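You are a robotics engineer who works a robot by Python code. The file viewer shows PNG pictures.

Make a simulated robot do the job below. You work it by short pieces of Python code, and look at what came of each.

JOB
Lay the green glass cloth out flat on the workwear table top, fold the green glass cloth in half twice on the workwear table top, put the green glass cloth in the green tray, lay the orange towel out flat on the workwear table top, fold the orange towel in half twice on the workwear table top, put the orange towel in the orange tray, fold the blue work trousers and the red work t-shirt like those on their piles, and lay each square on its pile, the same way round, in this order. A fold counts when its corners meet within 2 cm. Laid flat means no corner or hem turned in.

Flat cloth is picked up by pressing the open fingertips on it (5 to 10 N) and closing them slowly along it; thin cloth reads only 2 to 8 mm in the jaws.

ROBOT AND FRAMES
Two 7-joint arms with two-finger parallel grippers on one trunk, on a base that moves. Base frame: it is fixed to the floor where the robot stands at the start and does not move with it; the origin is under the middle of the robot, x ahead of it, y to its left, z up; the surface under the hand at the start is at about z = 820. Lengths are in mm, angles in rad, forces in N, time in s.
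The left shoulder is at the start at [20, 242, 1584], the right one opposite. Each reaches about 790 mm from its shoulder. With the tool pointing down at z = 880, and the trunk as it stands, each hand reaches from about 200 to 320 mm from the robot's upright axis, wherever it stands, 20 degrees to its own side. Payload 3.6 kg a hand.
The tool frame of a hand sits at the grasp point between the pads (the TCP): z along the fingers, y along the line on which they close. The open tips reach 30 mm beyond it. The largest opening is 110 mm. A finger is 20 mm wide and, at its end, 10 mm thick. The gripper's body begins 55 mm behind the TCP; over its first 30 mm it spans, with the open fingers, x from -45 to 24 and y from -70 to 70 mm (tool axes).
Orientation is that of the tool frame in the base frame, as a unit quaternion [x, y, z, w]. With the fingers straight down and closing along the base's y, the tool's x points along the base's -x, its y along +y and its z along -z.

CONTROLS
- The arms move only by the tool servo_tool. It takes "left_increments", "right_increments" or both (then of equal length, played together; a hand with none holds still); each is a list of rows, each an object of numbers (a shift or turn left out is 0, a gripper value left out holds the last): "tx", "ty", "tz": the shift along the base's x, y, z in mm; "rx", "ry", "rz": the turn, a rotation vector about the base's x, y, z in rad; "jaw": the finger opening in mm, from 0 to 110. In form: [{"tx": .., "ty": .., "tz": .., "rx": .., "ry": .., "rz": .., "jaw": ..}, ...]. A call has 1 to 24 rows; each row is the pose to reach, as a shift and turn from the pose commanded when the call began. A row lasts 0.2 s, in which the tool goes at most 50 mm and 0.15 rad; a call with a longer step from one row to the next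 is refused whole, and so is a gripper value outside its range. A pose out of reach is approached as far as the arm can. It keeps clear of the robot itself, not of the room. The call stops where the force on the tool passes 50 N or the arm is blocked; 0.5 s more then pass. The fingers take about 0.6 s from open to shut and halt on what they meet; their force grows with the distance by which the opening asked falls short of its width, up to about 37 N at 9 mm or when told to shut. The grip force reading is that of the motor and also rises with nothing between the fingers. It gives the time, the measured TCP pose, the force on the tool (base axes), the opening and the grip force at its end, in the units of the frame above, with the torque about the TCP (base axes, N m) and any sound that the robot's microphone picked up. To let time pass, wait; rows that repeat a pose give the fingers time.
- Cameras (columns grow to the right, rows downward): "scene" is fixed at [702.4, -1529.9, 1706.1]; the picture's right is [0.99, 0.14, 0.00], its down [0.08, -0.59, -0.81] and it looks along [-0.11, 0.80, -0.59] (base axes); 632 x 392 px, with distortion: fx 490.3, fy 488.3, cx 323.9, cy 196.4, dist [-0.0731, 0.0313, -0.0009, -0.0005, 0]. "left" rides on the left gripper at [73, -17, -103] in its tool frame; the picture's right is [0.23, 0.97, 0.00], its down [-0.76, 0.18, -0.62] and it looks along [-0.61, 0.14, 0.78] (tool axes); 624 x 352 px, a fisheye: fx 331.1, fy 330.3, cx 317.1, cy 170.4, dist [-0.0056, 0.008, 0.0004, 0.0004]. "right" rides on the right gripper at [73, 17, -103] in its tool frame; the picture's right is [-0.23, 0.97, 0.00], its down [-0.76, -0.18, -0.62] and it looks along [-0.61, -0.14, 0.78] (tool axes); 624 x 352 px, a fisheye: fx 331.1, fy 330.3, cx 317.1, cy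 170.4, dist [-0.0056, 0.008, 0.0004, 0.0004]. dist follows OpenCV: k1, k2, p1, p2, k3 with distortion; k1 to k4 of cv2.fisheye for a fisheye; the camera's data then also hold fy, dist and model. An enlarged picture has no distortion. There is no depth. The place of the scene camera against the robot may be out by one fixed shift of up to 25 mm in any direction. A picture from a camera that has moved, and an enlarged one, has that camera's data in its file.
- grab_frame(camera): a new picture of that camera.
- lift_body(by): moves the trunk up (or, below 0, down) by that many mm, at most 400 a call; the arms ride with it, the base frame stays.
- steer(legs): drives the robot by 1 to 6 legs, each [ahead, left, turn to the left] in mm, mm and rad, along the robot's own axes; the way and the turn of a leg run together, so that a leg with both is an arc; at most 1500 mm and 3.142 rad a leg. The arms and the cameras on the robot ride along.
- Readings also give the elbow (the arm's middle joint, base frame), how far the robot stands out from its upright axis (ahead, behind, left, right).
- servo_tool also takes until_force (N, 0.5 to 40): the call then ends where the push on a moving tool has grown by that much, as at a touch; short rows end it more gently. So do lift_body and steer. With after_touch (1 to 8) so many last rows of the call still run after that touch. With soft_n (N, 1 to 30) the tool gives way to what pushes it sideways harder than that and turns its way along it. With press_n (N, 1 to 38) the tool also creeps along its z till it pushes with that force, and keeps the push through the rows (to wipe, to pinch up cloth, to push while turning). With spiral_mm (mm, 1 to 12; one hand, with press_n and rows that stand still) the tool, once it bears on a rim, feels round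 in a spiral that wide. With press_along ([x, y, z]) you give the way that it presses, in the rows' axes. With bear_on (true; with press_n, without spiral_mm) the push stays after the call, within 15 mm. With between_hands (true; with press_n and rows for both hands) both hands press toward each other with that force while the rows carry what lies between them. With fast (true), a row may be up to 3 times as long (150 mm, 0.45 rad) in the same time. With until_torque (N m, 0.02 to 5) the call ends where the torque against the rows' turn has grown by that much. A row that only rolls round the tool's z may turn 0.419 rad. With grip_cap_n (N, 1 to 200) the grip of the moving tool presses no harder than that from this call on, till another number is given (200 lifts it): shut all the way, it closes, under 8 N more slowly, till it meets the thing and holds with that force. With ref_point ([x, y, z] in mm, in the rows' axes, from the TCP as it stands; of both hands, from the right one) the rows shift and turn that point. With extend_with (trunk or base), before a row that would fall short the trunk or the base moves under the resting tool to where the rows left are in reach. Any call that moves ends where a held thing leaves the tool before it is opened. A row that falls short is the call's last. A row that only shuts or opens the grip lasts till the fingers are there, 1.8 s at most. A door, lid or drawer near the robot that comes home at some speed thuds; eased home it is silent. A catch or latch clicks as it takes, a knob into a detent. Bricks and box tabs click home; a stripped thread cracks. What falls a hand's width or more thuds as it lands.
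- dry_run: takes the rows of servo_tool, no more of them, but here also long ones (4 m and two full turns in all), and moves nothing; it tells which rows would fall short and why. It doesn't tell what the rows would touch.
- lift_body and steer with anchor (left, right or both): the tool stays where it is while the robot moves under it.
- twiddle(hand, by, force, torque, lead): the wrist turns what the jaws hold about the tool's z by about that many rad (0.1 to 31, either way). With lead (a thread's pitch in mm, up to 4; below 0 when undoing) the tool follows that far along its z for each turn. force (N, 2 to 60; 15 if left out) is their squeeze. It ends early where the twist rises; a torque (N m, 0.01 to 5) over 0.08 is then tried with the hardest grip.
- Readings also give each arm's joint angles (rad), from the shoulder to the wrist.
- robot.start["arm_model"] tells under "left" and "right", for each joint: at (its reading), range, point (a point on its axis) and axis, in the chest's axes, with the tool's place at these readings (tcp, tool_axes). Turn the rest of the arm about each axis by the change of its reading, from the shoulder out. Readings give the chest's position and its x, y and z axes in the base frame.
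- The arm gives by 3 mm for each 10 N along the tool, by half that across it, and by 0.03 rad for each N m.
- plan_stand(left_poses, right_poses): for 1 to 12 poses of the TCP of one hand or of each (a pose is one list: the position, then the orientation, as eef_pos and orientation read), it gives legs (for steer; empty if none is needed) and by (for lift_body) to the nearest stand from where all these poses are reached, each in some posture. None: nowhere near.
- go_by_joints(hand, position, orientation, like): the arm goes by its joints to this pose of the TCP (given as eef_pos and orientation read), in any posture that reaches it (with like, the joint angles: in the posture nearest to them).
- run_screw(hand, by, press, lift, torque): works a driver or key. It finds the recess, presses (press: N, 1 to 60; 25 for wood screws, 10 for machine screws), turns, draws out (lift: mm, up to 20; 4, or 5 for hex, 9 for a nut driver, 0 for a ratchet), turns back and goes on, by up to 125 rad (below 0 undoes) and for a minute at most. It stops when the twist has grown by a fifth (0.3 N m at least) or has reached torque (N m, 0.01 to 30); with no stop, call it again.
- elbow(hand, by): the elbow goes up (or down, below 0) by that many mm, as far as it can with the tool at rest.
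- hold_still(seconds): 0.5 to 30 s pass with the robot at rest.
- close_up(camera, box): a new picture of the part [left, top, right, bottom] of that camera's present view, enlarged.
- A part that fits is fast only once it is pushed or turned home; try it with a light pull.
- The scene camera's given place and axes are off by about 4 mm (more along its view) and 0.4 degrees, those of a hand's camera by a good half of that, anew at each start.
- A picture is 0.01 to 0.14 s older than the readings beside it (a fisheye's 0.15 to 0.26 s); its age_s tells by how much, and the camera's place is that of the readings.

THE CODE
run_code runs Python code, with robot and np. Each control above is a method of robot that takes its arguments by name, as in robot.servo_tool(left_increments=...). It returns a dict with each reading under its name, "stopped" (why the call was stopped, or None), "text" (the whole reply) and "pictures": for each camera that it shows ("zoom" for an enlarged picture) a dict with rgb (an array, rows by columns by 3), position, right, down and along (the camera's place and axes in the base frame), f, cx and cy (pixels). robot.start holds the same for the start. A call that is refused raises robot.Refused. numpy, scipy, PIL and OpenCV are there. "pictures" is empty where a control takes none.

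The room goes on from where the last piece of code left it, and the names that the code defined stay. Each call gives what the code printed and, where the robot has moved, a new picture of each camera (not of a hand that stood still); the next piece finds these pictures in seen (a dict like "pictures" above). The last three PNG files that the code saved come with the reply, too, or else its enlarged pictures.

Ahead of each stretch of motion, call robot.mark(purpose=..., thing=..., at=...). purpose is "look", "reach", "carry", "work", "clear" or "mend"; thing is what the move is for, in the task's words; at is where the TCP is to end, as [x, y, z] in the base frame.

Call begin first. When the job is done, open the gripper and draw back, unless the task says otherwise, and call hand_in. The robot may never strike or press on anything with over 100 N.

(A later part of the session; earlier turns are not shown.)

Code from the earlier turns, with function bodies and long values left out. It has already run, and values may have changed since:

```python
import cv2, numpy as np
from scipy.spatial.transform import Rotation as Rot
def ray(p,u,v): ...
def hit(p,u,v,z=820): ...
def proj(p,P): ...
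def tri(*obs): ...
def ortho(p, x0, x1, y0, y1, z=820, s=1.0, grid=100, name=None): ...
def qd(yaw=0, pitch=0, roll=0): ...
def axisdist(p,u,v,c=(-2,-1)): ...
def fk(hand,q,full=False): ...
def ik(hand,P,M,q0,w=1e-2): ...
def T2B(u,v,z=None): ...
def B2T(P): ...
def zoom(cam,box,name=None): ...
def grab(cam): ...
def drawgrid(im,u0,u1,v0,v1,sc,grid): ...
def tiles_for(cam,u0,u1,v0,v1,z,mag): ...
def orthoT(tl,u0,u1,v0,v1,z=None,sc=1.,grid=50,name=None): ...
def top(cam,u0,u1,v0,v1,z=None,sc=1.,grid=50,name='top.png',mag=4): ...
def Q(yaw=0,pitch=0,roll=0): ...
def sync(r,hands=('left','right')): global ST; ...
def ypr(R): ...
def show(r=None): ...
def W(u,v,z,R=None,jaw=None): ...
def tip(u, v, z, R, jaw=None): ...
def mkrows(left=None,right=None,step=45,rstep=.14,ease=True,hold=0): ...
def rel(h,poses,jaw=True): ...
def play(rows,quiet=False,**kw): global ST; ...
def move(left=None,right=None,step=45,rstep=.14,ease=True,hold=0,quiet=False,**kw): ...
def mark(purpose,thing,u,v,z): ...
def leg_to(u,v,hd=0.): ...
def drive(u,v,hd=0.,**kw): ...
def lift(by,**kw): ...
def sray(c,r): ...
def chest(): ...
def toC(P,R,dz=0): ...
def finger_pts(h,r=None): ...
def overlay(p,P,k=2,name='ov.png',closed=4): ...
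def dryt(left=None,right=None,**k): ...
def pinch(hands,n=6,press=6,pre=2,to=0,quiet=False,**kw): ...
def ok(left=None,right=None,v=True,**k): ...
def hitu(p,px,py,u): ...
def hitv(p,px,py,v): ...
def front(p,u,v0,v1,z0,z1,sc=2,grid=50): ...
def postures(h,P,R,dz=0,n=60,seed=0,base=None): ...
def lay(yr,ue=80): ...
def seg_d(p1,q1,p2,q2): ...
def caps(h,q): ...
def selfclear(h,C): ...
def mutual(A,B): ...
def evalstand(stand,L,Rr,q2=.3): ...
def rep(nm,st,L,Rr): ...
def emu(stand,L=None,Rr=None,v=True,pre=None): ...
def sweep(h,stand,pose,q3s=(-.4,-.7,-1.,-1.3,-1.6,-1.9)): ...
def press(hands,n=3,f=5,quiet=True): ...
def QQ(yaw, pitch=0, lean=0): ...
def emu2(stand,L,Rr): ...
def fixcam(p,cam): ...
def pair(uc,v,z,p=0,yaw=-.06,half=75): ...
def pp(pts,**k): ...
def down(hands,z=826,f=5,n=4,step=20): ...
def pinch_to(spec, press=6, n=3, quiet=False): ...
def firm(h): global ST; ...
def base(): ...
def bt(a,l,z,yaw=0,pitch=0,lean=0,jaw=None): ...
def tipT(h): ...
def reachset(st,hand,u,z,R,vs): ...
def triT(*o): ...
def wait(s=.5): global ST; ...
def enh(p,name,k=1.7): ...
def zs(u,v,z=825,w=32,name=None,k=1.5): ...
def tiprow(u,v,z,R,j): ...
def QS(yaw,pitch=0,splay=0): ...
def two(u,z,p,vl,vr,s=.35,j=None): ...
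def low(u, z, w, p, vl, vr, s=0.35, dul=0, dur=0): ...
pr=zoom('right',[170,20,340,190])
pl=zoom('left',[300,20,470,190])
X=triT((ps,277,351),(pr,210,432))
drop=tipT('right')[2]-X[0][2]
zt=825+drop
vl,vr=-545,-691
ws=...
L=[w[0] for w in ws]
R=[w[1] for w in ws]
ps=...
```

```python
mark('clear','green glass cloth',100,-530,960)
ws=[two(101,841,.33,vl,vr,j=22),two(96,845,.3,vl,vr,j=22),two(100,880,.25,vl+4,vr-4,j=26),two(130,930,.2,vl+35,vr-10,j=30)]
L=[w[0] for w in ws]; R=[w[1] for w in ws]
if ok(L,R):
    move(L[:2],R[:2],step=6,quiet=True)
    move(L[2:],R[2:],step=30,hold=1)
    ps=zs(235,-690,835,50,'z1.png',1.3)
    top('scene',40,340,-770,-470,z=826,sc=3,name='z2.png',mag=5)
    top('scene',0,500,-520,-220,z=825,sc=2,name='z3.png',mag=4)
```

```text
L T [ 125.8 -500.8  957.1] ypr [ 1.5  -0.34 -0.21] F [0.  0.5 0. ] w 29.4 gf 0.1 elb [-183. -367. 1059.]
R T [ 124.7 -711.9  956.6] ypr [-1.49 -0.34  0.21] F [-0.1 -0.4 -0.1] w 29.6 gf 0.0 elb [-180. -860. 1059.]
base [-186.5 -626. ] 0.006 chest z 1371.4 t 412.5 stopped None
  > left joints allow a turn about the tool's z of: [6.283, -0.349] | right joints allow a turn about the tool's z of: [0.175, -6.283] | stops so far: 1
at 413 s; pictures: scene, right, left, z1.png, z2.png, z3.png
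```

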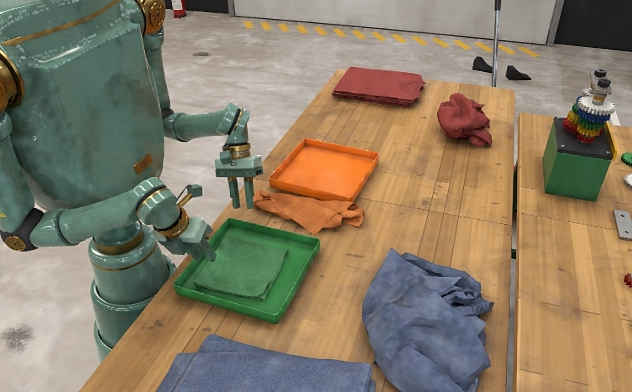

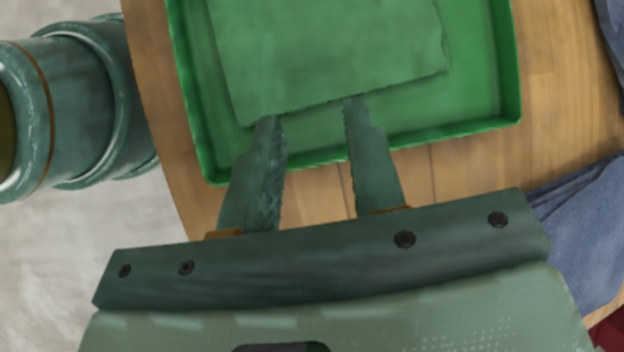

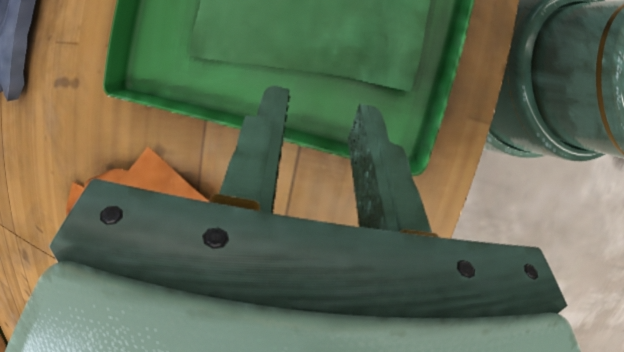

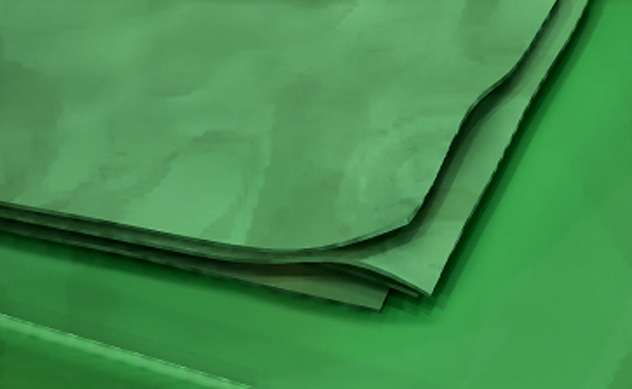

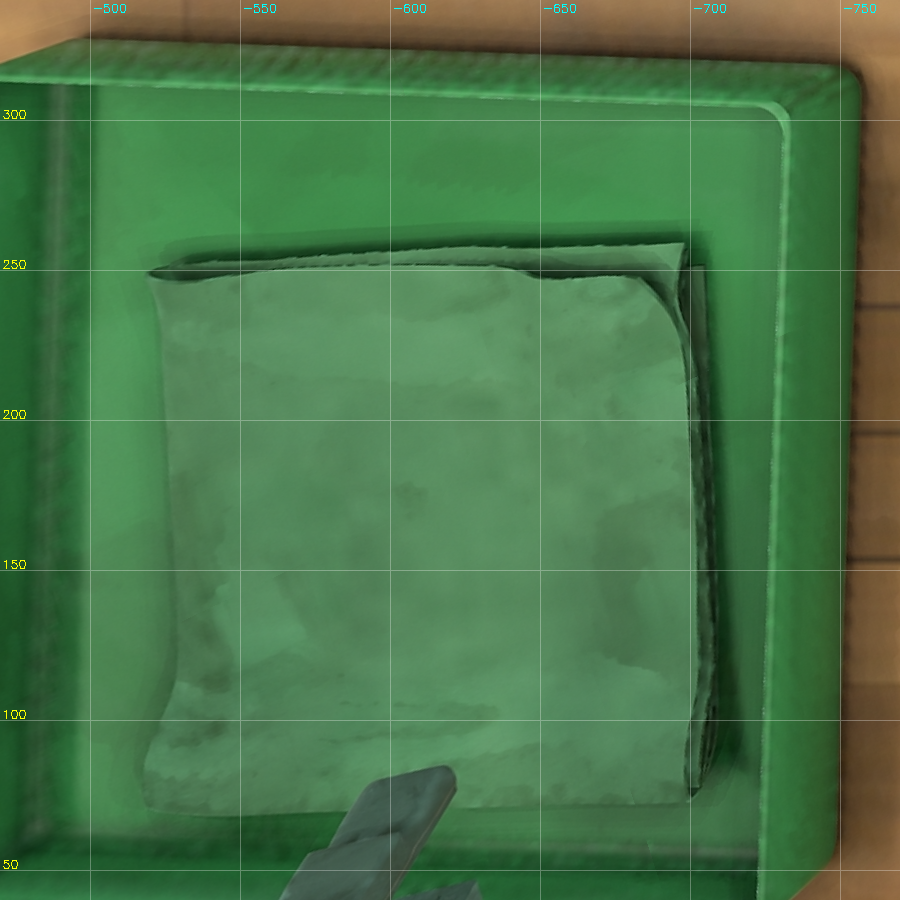

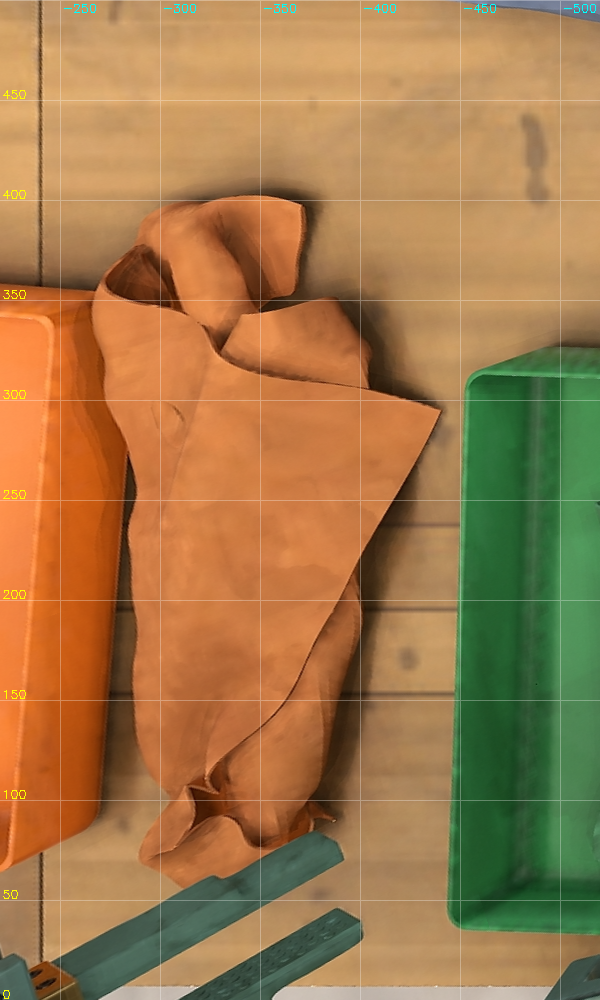

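```python
pr=zoom('right',[415,40,475,100]); enh(pr,'z1.png',1.8)
ps2=zs(90,-350,835,45,'z2.png',1.2)
ps3=zs(340,-360,835,60,'z3.png',1.2)
```

```text
at 413 s; pictures: z1.png, z2.png, z3.png
```

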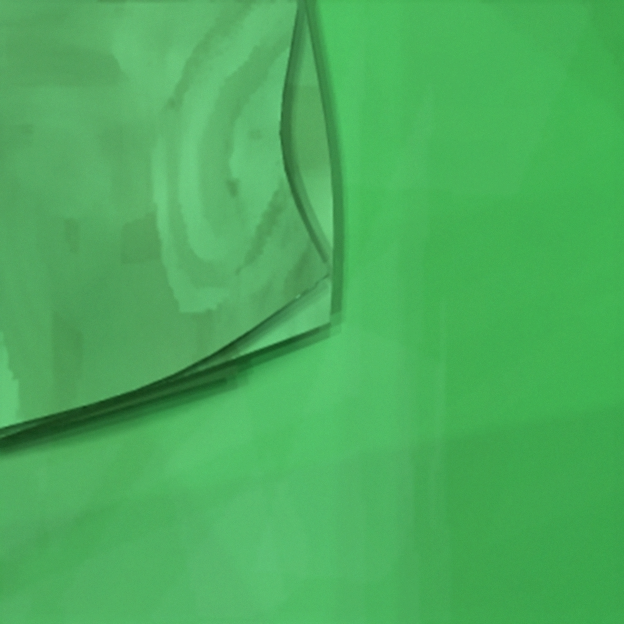

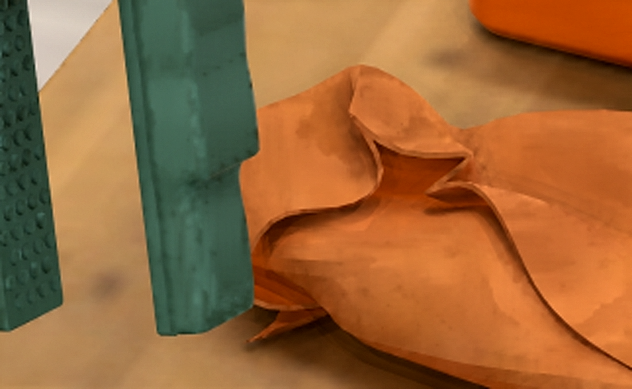

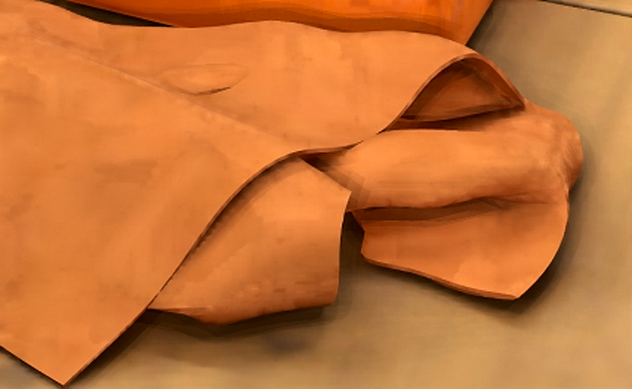

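```python
A=triT((ps,410,222),(pr,330,273)); B=triT((ps,432,294),(pr,333,321)); C=triT((ps,380,309),(pr,225,380)); print(A,B,C,np.linalg.norm(A[0]-C[0]),np.linalg.norm(B[0]-C[0]))
```

```text
(array([ 253.5, -692.1,  837.7]), array([0.1, 0.1])) (array([ 259.7, -698. ,  826.3]), array([0.2, 0.2])) (array([ 249.6, -701.6,  821.9]), array([0.4, 0.4])) 18.844097219023315 11.590081966923265
at 413 s; pictures: none, as the robot has not moved
```

```python
mark('reach','orange towel',287,-420,852)
drive(-140,-395,0)
L=[tip(330,-215,930,QQ(.4,.1,-.1),30)]
R=[tip(285,-422,865,QQ(-1.45,0,.05),28)]
if ok(L,R):
    move(L,R,hold=1)
    top('right',230,430,-470,-270,z=823,sc=4,grid=20,name='z1.png',mag=2)
    top('left',230,430,-470,-270,z=823,sc=4,grid=20,name='z2.png',mag=3)
```

```text
L T [ 174.  -270.7  958.1] ypr [ 1.49 -0.34 -0.21] F [-0.3 -0.2  0.3] w 29.4 gf 0.0 elb [-133. -133. 1060.]
R T [ 171.7 -481.4  956.3] ypr [-1.51 -0.35  0.21] F [-0.8 -0.6  0.9] w 29.6 gf 0.1 elb [-132. -626. 1059.]
base [-138.9 -388.5] -0.001 chest z 1371.3 t 414.5 stopped None
  > stops so far: 1
L T [ 328.1 -210.1  959.8] ypr [ 0.41  0.05 -0.13] F [ 0.7 -0.9  0.3] w 29.4 gf 0.0 elb [  41.  -86. 1107.]
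R T [ 284.4 -423.7  895.7] ypr [-1.45 -0.05  0.  ] F [-0.1  0.1 -0.7] w 28.6 gf 0.1 elb [  34. -573. 1101.]
base [-139.  -388.9] -0.001 chest z 1372.6 t 417.2 stopped None
  > left joints allow a turn about the tool's z of: [4.712, -1.745] | right joints allow a turn about the tool's z of: [0.0, -5.934] | stops so far: 1
at 417 s; pictures: scene, right, left, z1.png, z2.png
```

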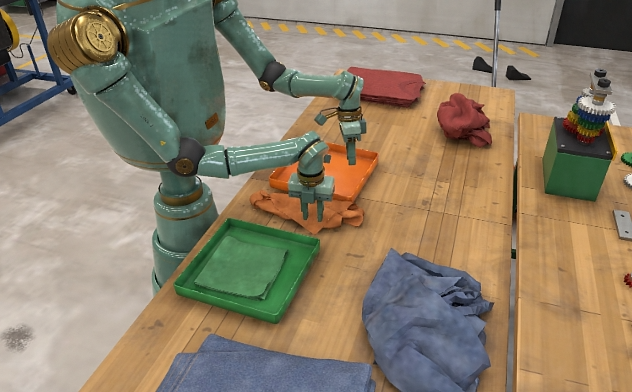

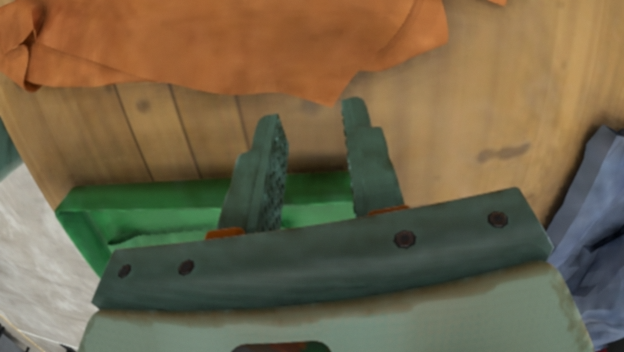

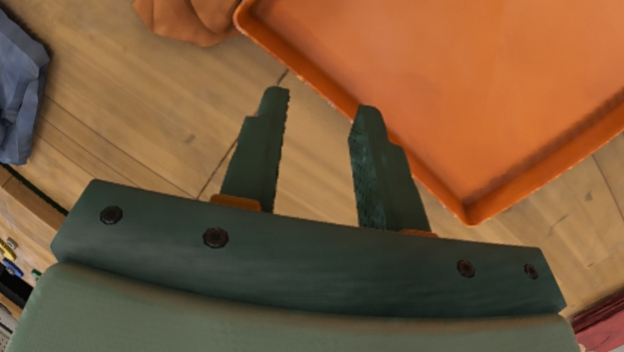

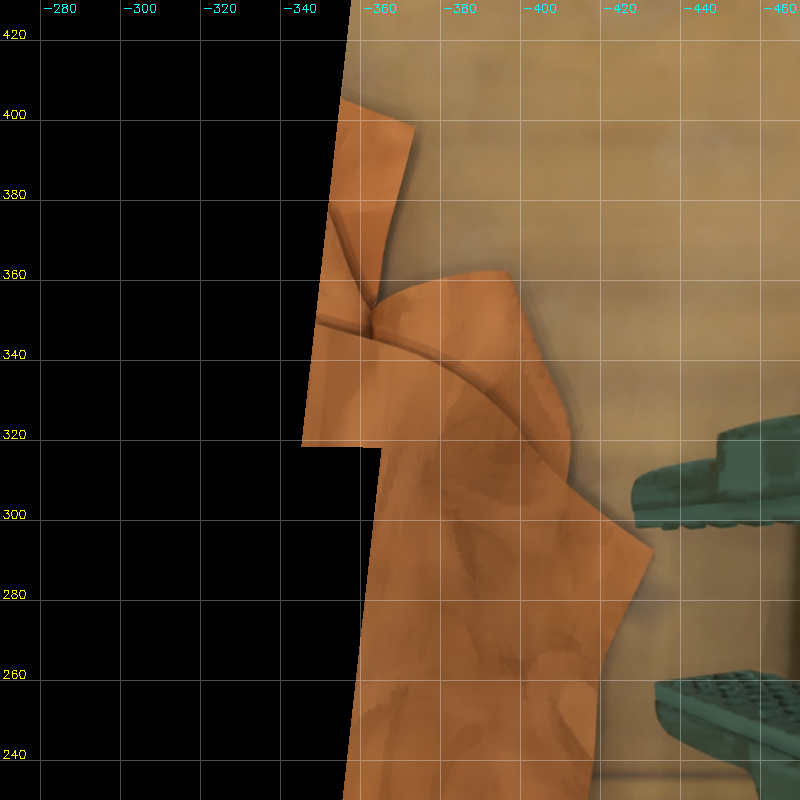

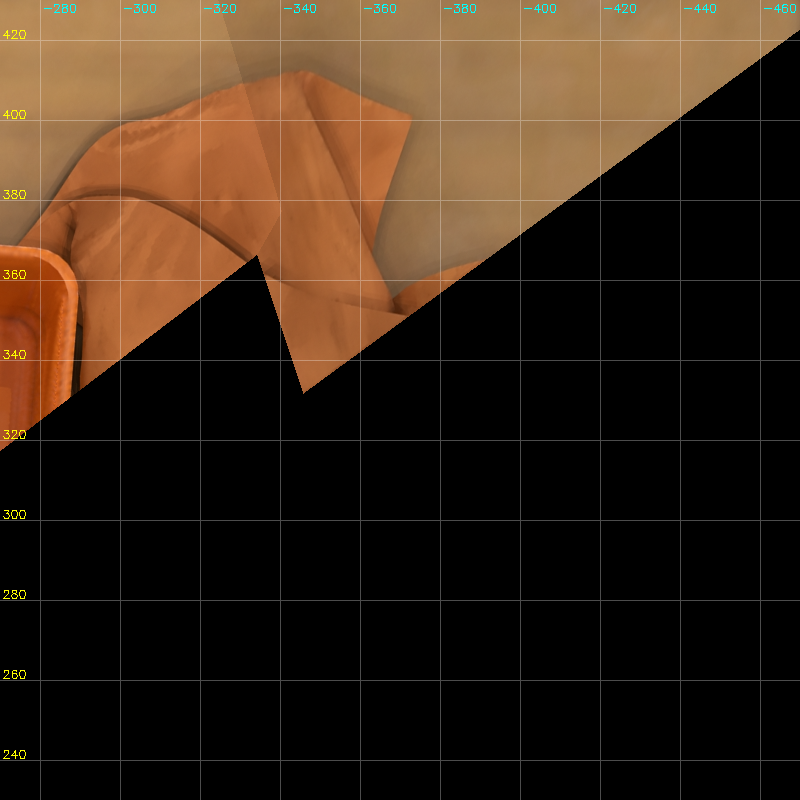

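```python
move(None,[tip(291,-422.5,824,QQ(-1.42,0,0),32)],step=18,quiet=True)
press(['right'],n=3,f=5,quiet=False)
enh(zoom('right',[220,20,420,220]),'z1.png',1.3)
pinch(['right'],n=1,pre=1)
move(None,[tip(285,-430,850,QQ(-1.42,0,0))],step=15,hold=1)
enh(zoom('right',[220,20,420,220]),'z2.png',1.3)
ps=zs(340,-380,835,70,'z3.png',1.2)
```

```text
L T [ 327.3 -211.   958.7] ypr [ 0.41  0.05 -0.13] F [ 1.  -0.5 -0.9] w 29.4 gf 0.1 elb [  41.  -86. 1107.]
R T [ 291.9 -421.9  851.4] ypr [-1.42  0.   -0.  ] F [ 0.3 -1.2  7. ] w 31.3 gf 0.0 elb [  52. -569. 1112.]
base [-139.  -388.9] -0.001 chest z 1373.7 t 419.0 stopped None
  > right joints allow a turn about the tool's z of: [0.175, -5.76] | stops so far: 1
L T [ 327.3 -210.7  958.6] ypr [ 0.41  0.05 -0.13] F [-0.7  0.8  0.1] w 29.4 gf 0.1 elb [  41.  -86. 1107.]
R T [ 291.9 -421.4  851.5] ypr [-1.41 -0.   -0.  ] F [-0.6  1.2  4.8] w 0.1 gf 28.5 elb [  51. -569. 1113.]
base [-138.9 -388.8] -0.001 chest z 1373.6 t 420.7 stopped None
  > right joints allow a turn about the tool's z of: [0.175, -5.76] | stops so far: 1
L T [ 327.6 -210.9  958.5] ypr [ 0.41  0.05 -0.13] F [-0.1  0.4  0.1] w 29.4 gf 0.0 elb [  41.  -86. 1107.]
R T [ 283.4 -431.   877. ] ypr [-1.42 -0.    0.  ] F [-0.1  0.3 -0.1] w 0.1 gf 28.8 elb [  31. -573. 1103.]
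base [-139.  -388.9] -0.001 chest z 1372.4 t 422.3 stopped None
  > right joints allow a turn about the tool's z of: [0.0, -5.934] | stops so far: 1
at 422 s; pictures: scene, right, z1.png, z2.png, z3.png
```

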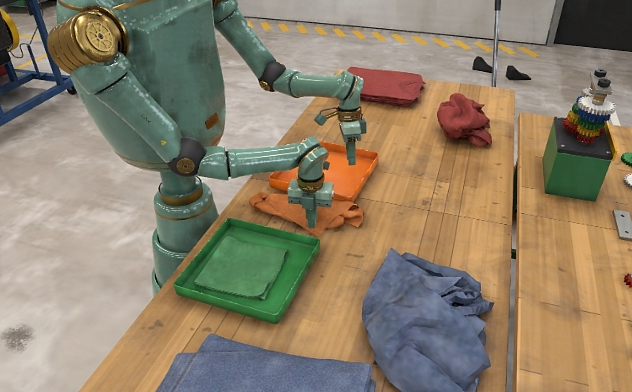

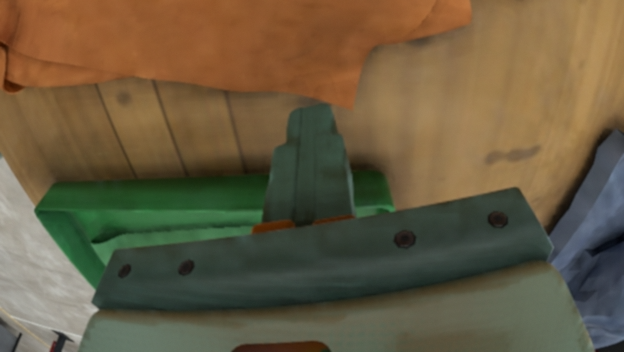

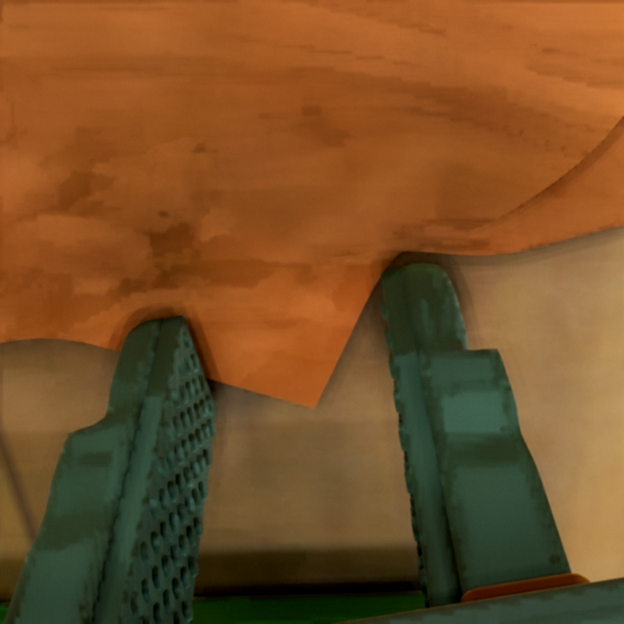

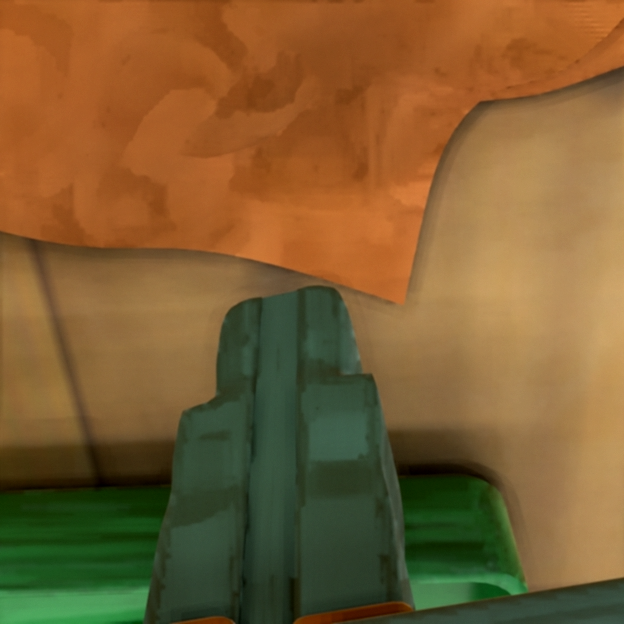

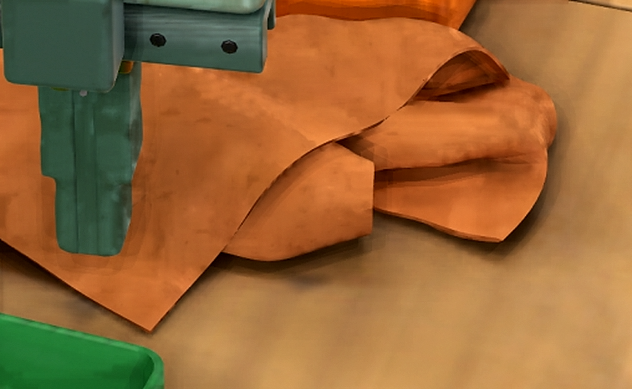

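```python
top('right',250,390,-470,-330,z=822,sc=5,grid=20,name='z1.png',mag=3)
top('scene',250,430,-470,-290,z=822,sc=5,grid=20,name='z2.png',mag=6);
```

```text
at 422 s; pictures: z1.png, z2.png
```

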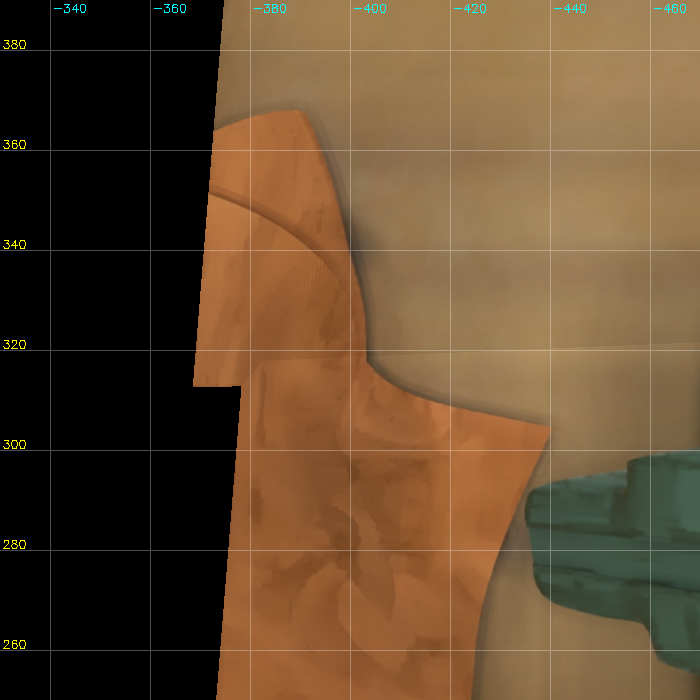

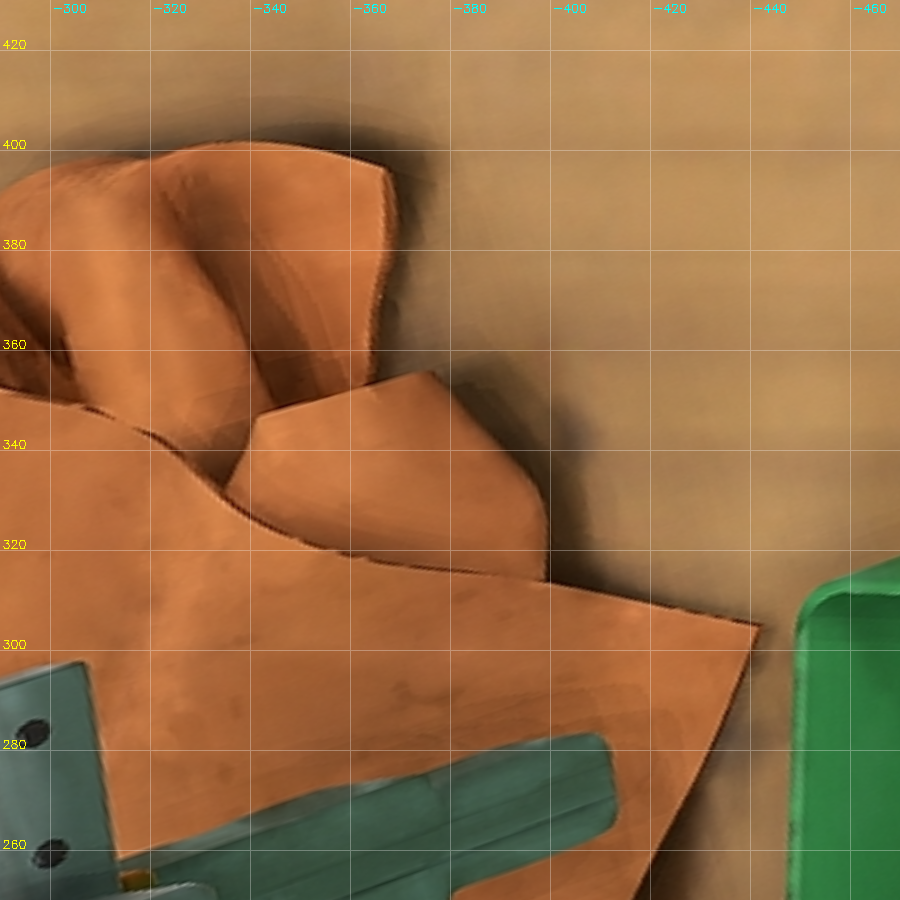

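```python
mark('mend','orange towel',301,-422,851)
Rg=Q(-1.45,0,-.035)
move(None,[tip(299,-423,842,Rg,28),tip(301,-422,823.5,Rg,28)],step=14,quiet=True)
r=press(['right'],n=3,f=5,quiet=False)
def tq(r,h): return Rot.from_quat(r[h+'_orientation']).inv().apply(r[h+'_wrist_torque']).round(2), Rot.from_quat(r[h+'_orientation']).inv().apply(r[h+'_force']).round(1)
print(tq(r,'right'))
enh(zoom('right',[220,20,420,220]),'z1.png',1.3)
```

```text
L T [ 327.4 -211.   958.5] ypr [ 0.41  0.05 -0.13] F [-1.  -0.1  1. ] w 29.4 gf 0.0 elb [  41.  -86. 1107.]
R T [ 299.5 -421.6  852.7] ypr [-1.45 -0.   -0.04] F [ 1. -1.  4.] w 28.2 gf 0.0 elb [  68. -557. 1125.]
base [-139.  -388.9] -0.001 chest z 1372.4 t 424.3 stopped None
  > right joints allow a turn about the tool's z of: [0.349, -5.76] | stops so far: 1
(array([-0.05,  0.04,  0.05]), array([-1.1,  0.7, -4. ]))
at 424 s; pictures: scene, right, z1.png
```

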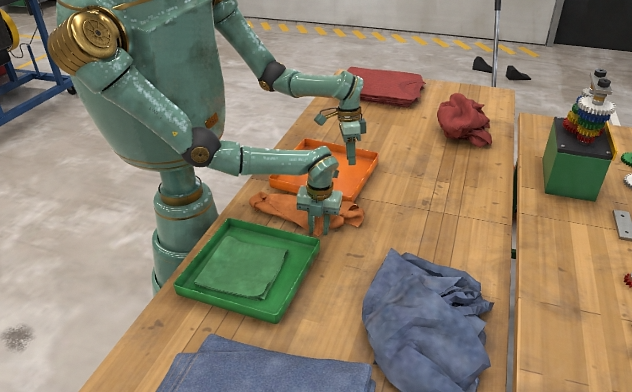

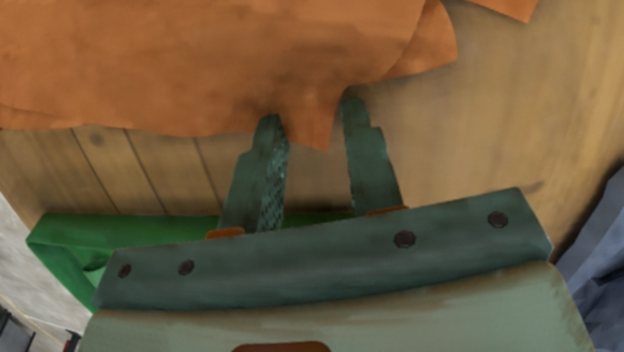

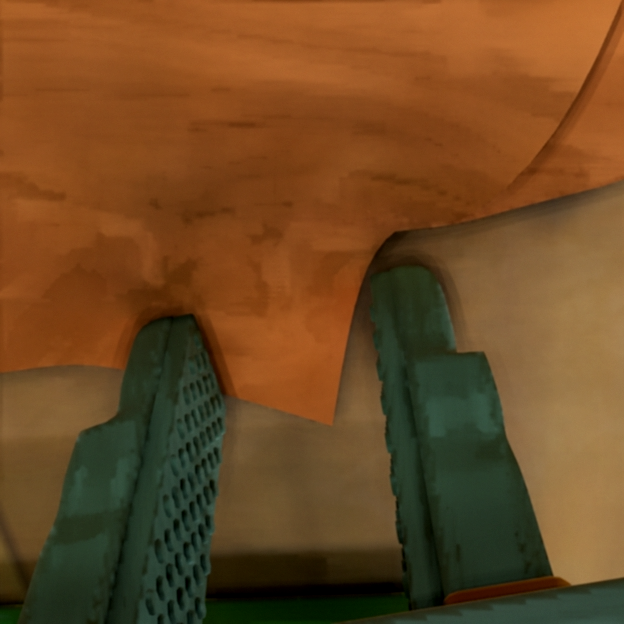

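```python
u,v,z=tipT('right'); Rg=Q(-1.45,0,-.06)
r=play({'right':[tiprow(u,v,z-.3,Rg,28)]*3},press_n=6)
print(tq(r,'right'),tipT('right'))
```

```text
L T [ 327.2 -211.   958.6] ypr [ 0.41  0.05 -0.13] F [ 0.9 -0.4  0. ] w 29.4 gf 0.1 elb [  41.  -86. 1107.]
R T [ 300.3 -421.3  851.2] ypr [-1.45  0.   -0.06] F [-1.5 -0.2  7.3] w 27.8 gf 0.0 elb [  72. -553. 1132.]
base [-139.  -388.9] -0.001 chest z 1373.3 t 425.1 stopped None
  > right joints allow a turn about the tool's z of: [0.349, -5.585] | stops so far: 1
(array([-0.06,  0.05,  0.01]), array([-0. , -1.9, -7.2])) [ 298.61 -421.67  821.25]
at 425 s; pictures: scene
```

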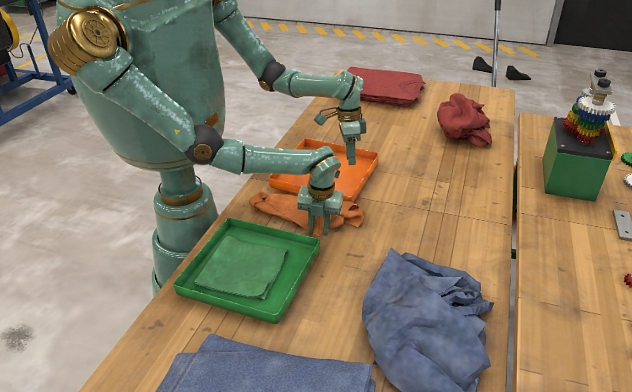

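```python
u,v,z=tipT('right'); Rg=Q(-1.45,0,-.042)
rows=[tiprow(u,v,z-.3,Rg,28)]+[tiprow(u-7*k/3,v,z-.3,Q(-1.45,0,-.042-.004*k),28*(1-k/3)) for k in (1,2,3)]
r=play({'right':rows+[rows[-1]]},press_n=6)
if r['right_grip_width']>1:
    mark('work','orange towel',215,-430,900)
    move(None,[tip(285,-424,845,Q(-1.42)),tip(225,-435,880,Q(-1.35))],step=22,hold=1)
enh(zoom('right',[220,20,420,220]),'z1.png',1.3)
ps=zs(340,-380,835,80,'z2.png',1.2)
```

```text
L T [ 327.5 -210.8  958.5] ypr [ 0.41  0.05 -0.13] F [ 0.4  0.4 -0.6] w 29.4 gf 0.1 elb [  41.  -86. 1107.]
R T [ 295.1 -422.   850.9] ypr [-1.45  0.   -0.06] F [ 2.  -0.5  5.9] w 0.2 gf 6.6 elb [  63. -556. 1124.]
base [-138.9 -388.9] -0.001 chest z 1373.3 t 426.4 stopped None
  > right joints allow a turn about the tool's z of: [0.175, -5.76] | stops so far: 1
at 426 s; pictures: scene, right, z1.png, z2.png
```

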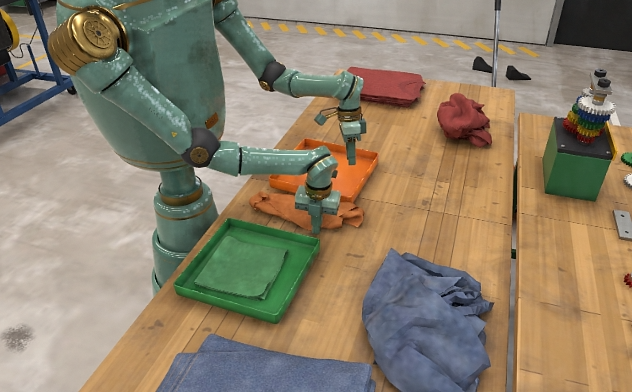

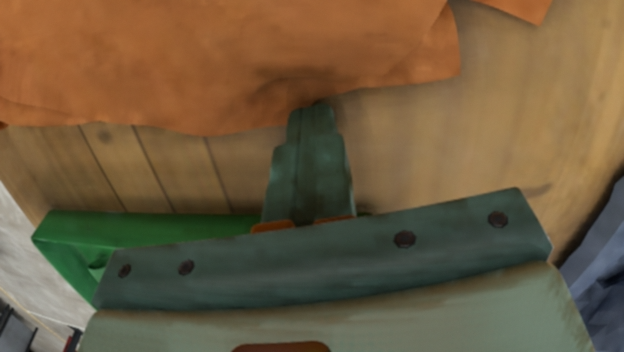

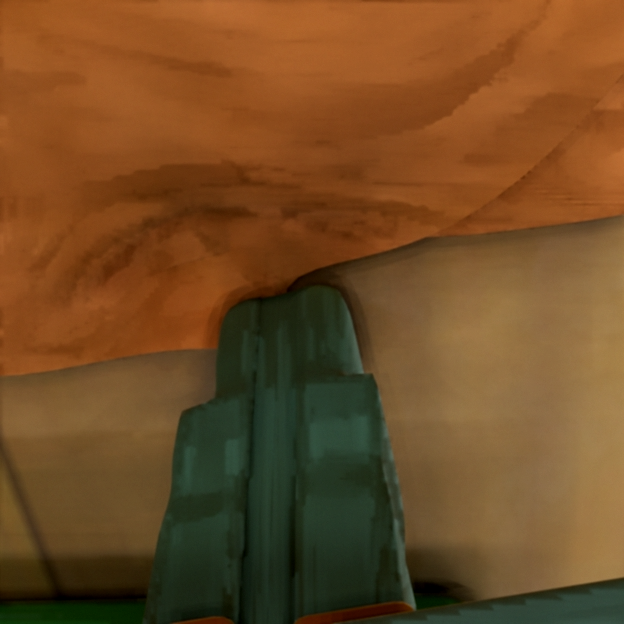

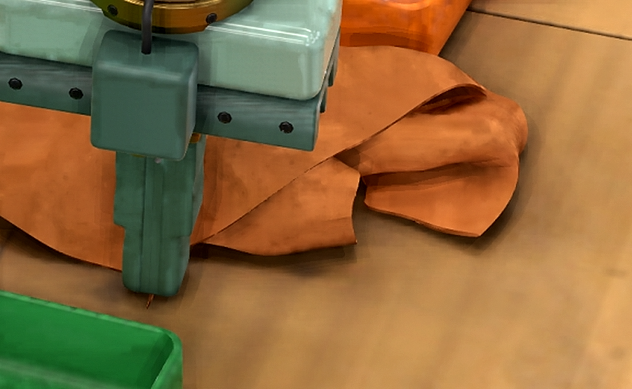

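```python
move(None,[tip(293,-422,835,Q(-1.45),10),tip(285,-424,852,Q(-1.45),30)],step=15,hold=2)
top('right',230,370,-470,-330,z=822,sc=5,grid=20,name='z1.png',mag=3)
top('scene',250,430,-470,-290,z=822,sc=5,grid=20,name='z2.png',mag=6);
```

```text
L T [ 327.6 -211.   958.5] ypr [ 0.41  0.05 -0.13] F [-0.3  0.2  0.6] w 29.4 gf 0.0 elb [  41.  -86. 1107.]
R T [ 284.1 -423.3  882.2] ypr [-1.45 -0.   -0.  ] F [-0.5  0.5  0.3] w 29.9 gf 0.0 elb [  40. -573. 1103.]
base [-138.9 -388.9] -0.001 chest z 1373.2 t 428.0 stopped None
  > right joints allow a turn about the tool's z of: [0.0, -5.934] | stops so far: 1
at 428 s; pictures: scene, right, z1.png, z2.png
```

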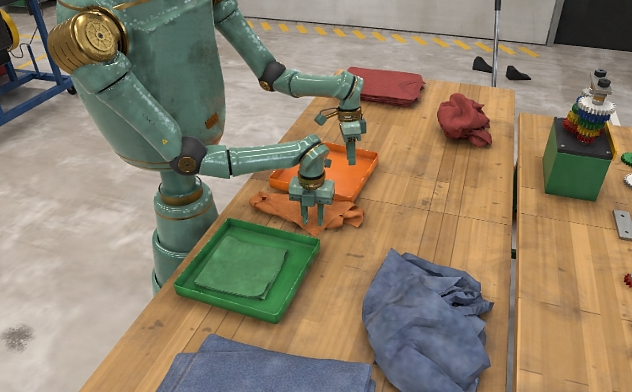

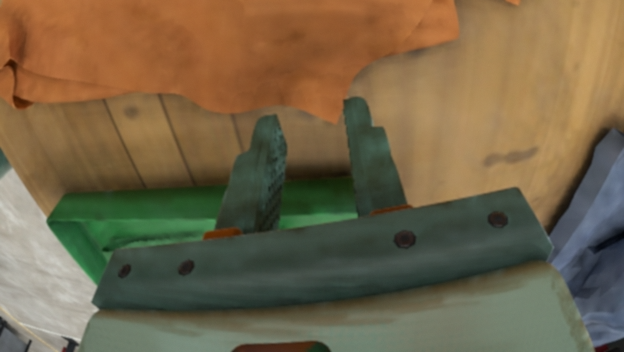

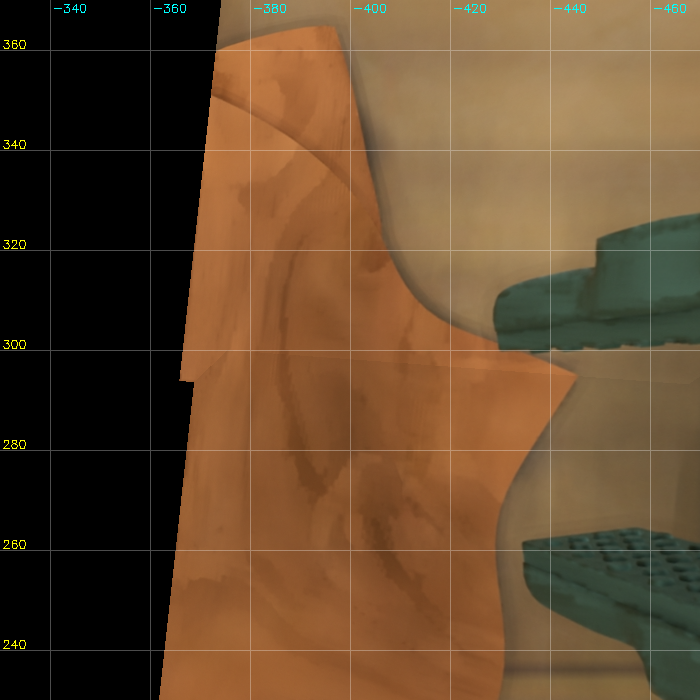

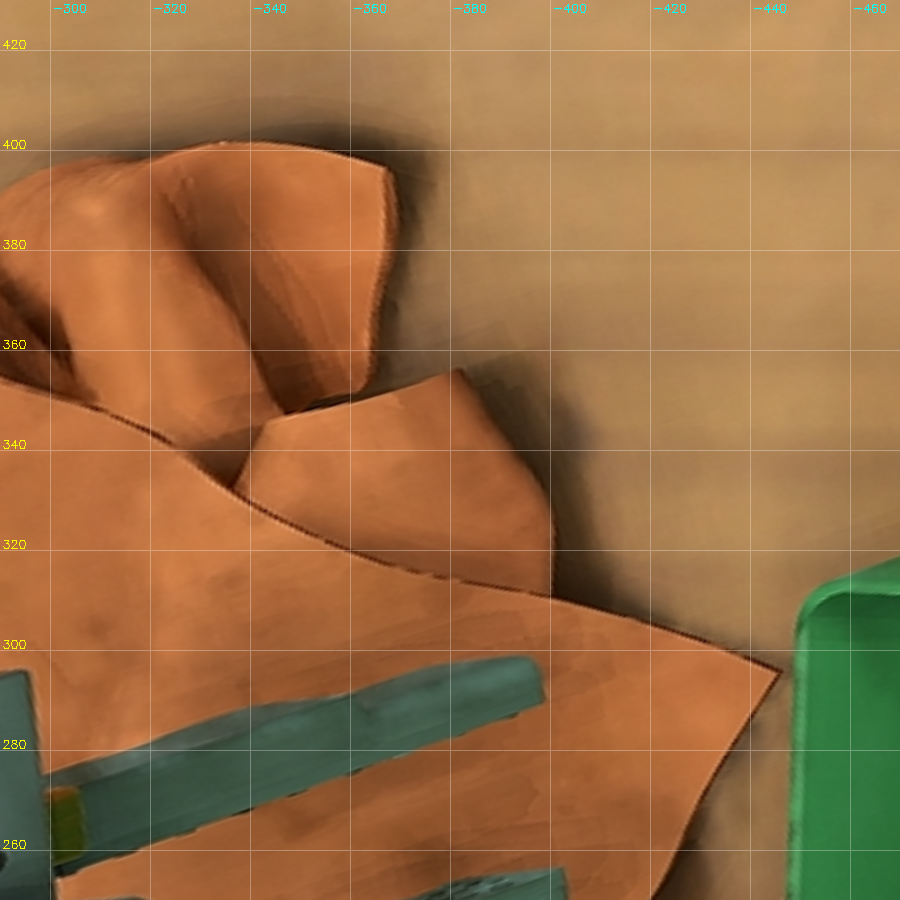

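```python
Rg=Q(-1.42,0,0)
move(None,[tip(278,-418,840,Rg,38),tip(278,-418,824,Rg,38)],step=16,quiet=True)
r=press(['right'],n=3,f=7,quiet=False); print(tq(r,'right'))
pinch(['right'],n=2,pre=0,press=7)
enh(zoom('right',[220,20,420,220]),'z1.png',1.3)
ps=zs(320,-400,835,70,'z2.png',1.2)
```

```text
L T [ 327.3 -211.   958.6] ypr [ 0.41  0.05 -0.13] F [ 0.4 -1.  -0.8] w 29.4 gf 0.0 elb [  41.  -86. 1107.]
R T [ 275.6 -417.6  852.9] ypr [-1.42 -0.01  0.01] F [ 0.5 -0.5  5.9] w 38.1 gf 0.1 elb [  37. -569. 1104.]
base [-139.  -388.9] -0.001 chest z 1373.3 t 429.8 stopped None
  > right joints allow a turn about the tool's z of: [0.0, -5.76] | stops so far: 1
(array([-0.07, -0.01,  0.02]), array([-0.6,  0.4, -5.9]))
L T [ 327.2 -211.   958.5] ypr [ 0.41  0.05 -0.13] F [0.3 0.6 0.4] w 29.4 gf 0.1 elb [  41.  -86. 1107.]
R T [ 277.6 -415.9  851.7] ypr [-1.42 -0.    0.  ] F [-0.2 -0.7  6.1] w 0.1 gf 2.3 elb [  41. -566. 1107.]
base [-138.9 -388.9] -0.001 chest z 1373.2 t 435.9 stopped None
  > right joints allow a turn about the tool's z of: [0.0, -5.76] | stops so far: 1
at 436 s; pictures: scene, right, z1.png, z2.png
```

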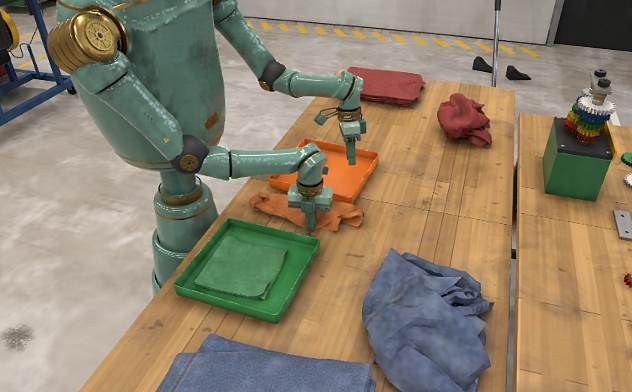

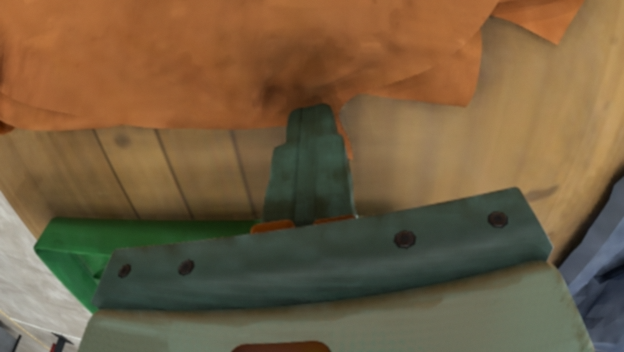

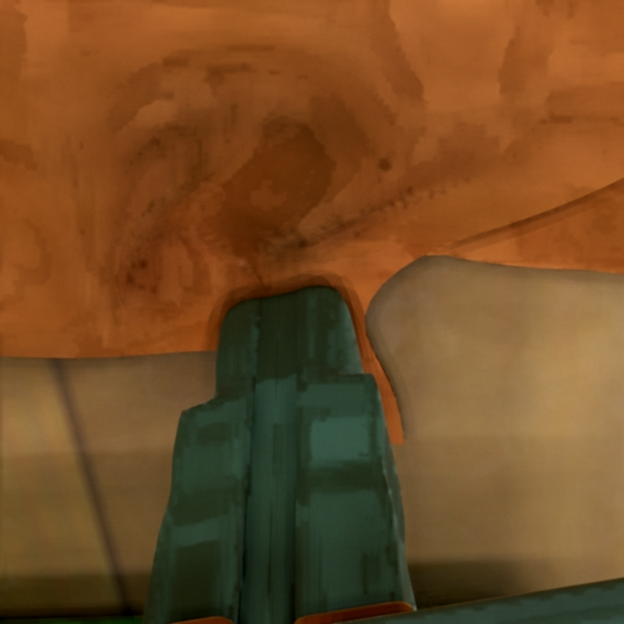

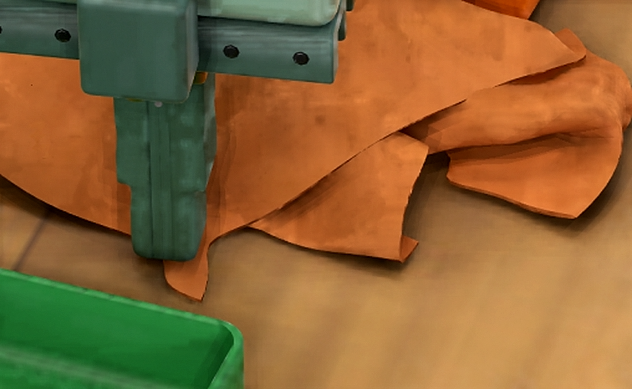

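```python
move(None,[tip(277,-417,835,Q(-1.42),10),tip(272,-424,856,Q(-1.42),44)],step=15,hold=2)
top('right',210,390,-480,-340,z=822,sc=5,grid=20,name='z1.png',mag=3)
top('scene',210,430,-480,-290,z=822,sc=4,grid=20,name='z2.png',mag=6);
ps=zs(300,-410,835,70,'z3.png',1.2)
```

```text
L T [ 327.4 -210.9  958.3] ypr [ 0.41  0.05 -0.13] F [-0.   0.1  0.2] w 29.4 gf 0.1 elb [  41.  -86. 1107.]
R T [ 269.  -425.4  884. ] ypr [-1.42 -0.    0.  ] F [ 0.5 -0.5 -0.1] w 44.2 gf 0.1 elb [  20. -572. 1094.]
base [-139.  -388.9] -0.001 chest z 1373.2 t 437.6 stopped None
  > right joints allow a turn about the tool's z of: [0.0, -5.934] | stops so far: 1
at 438 s; pictures: scene, right, z1.png, z2.png, z3.png
```

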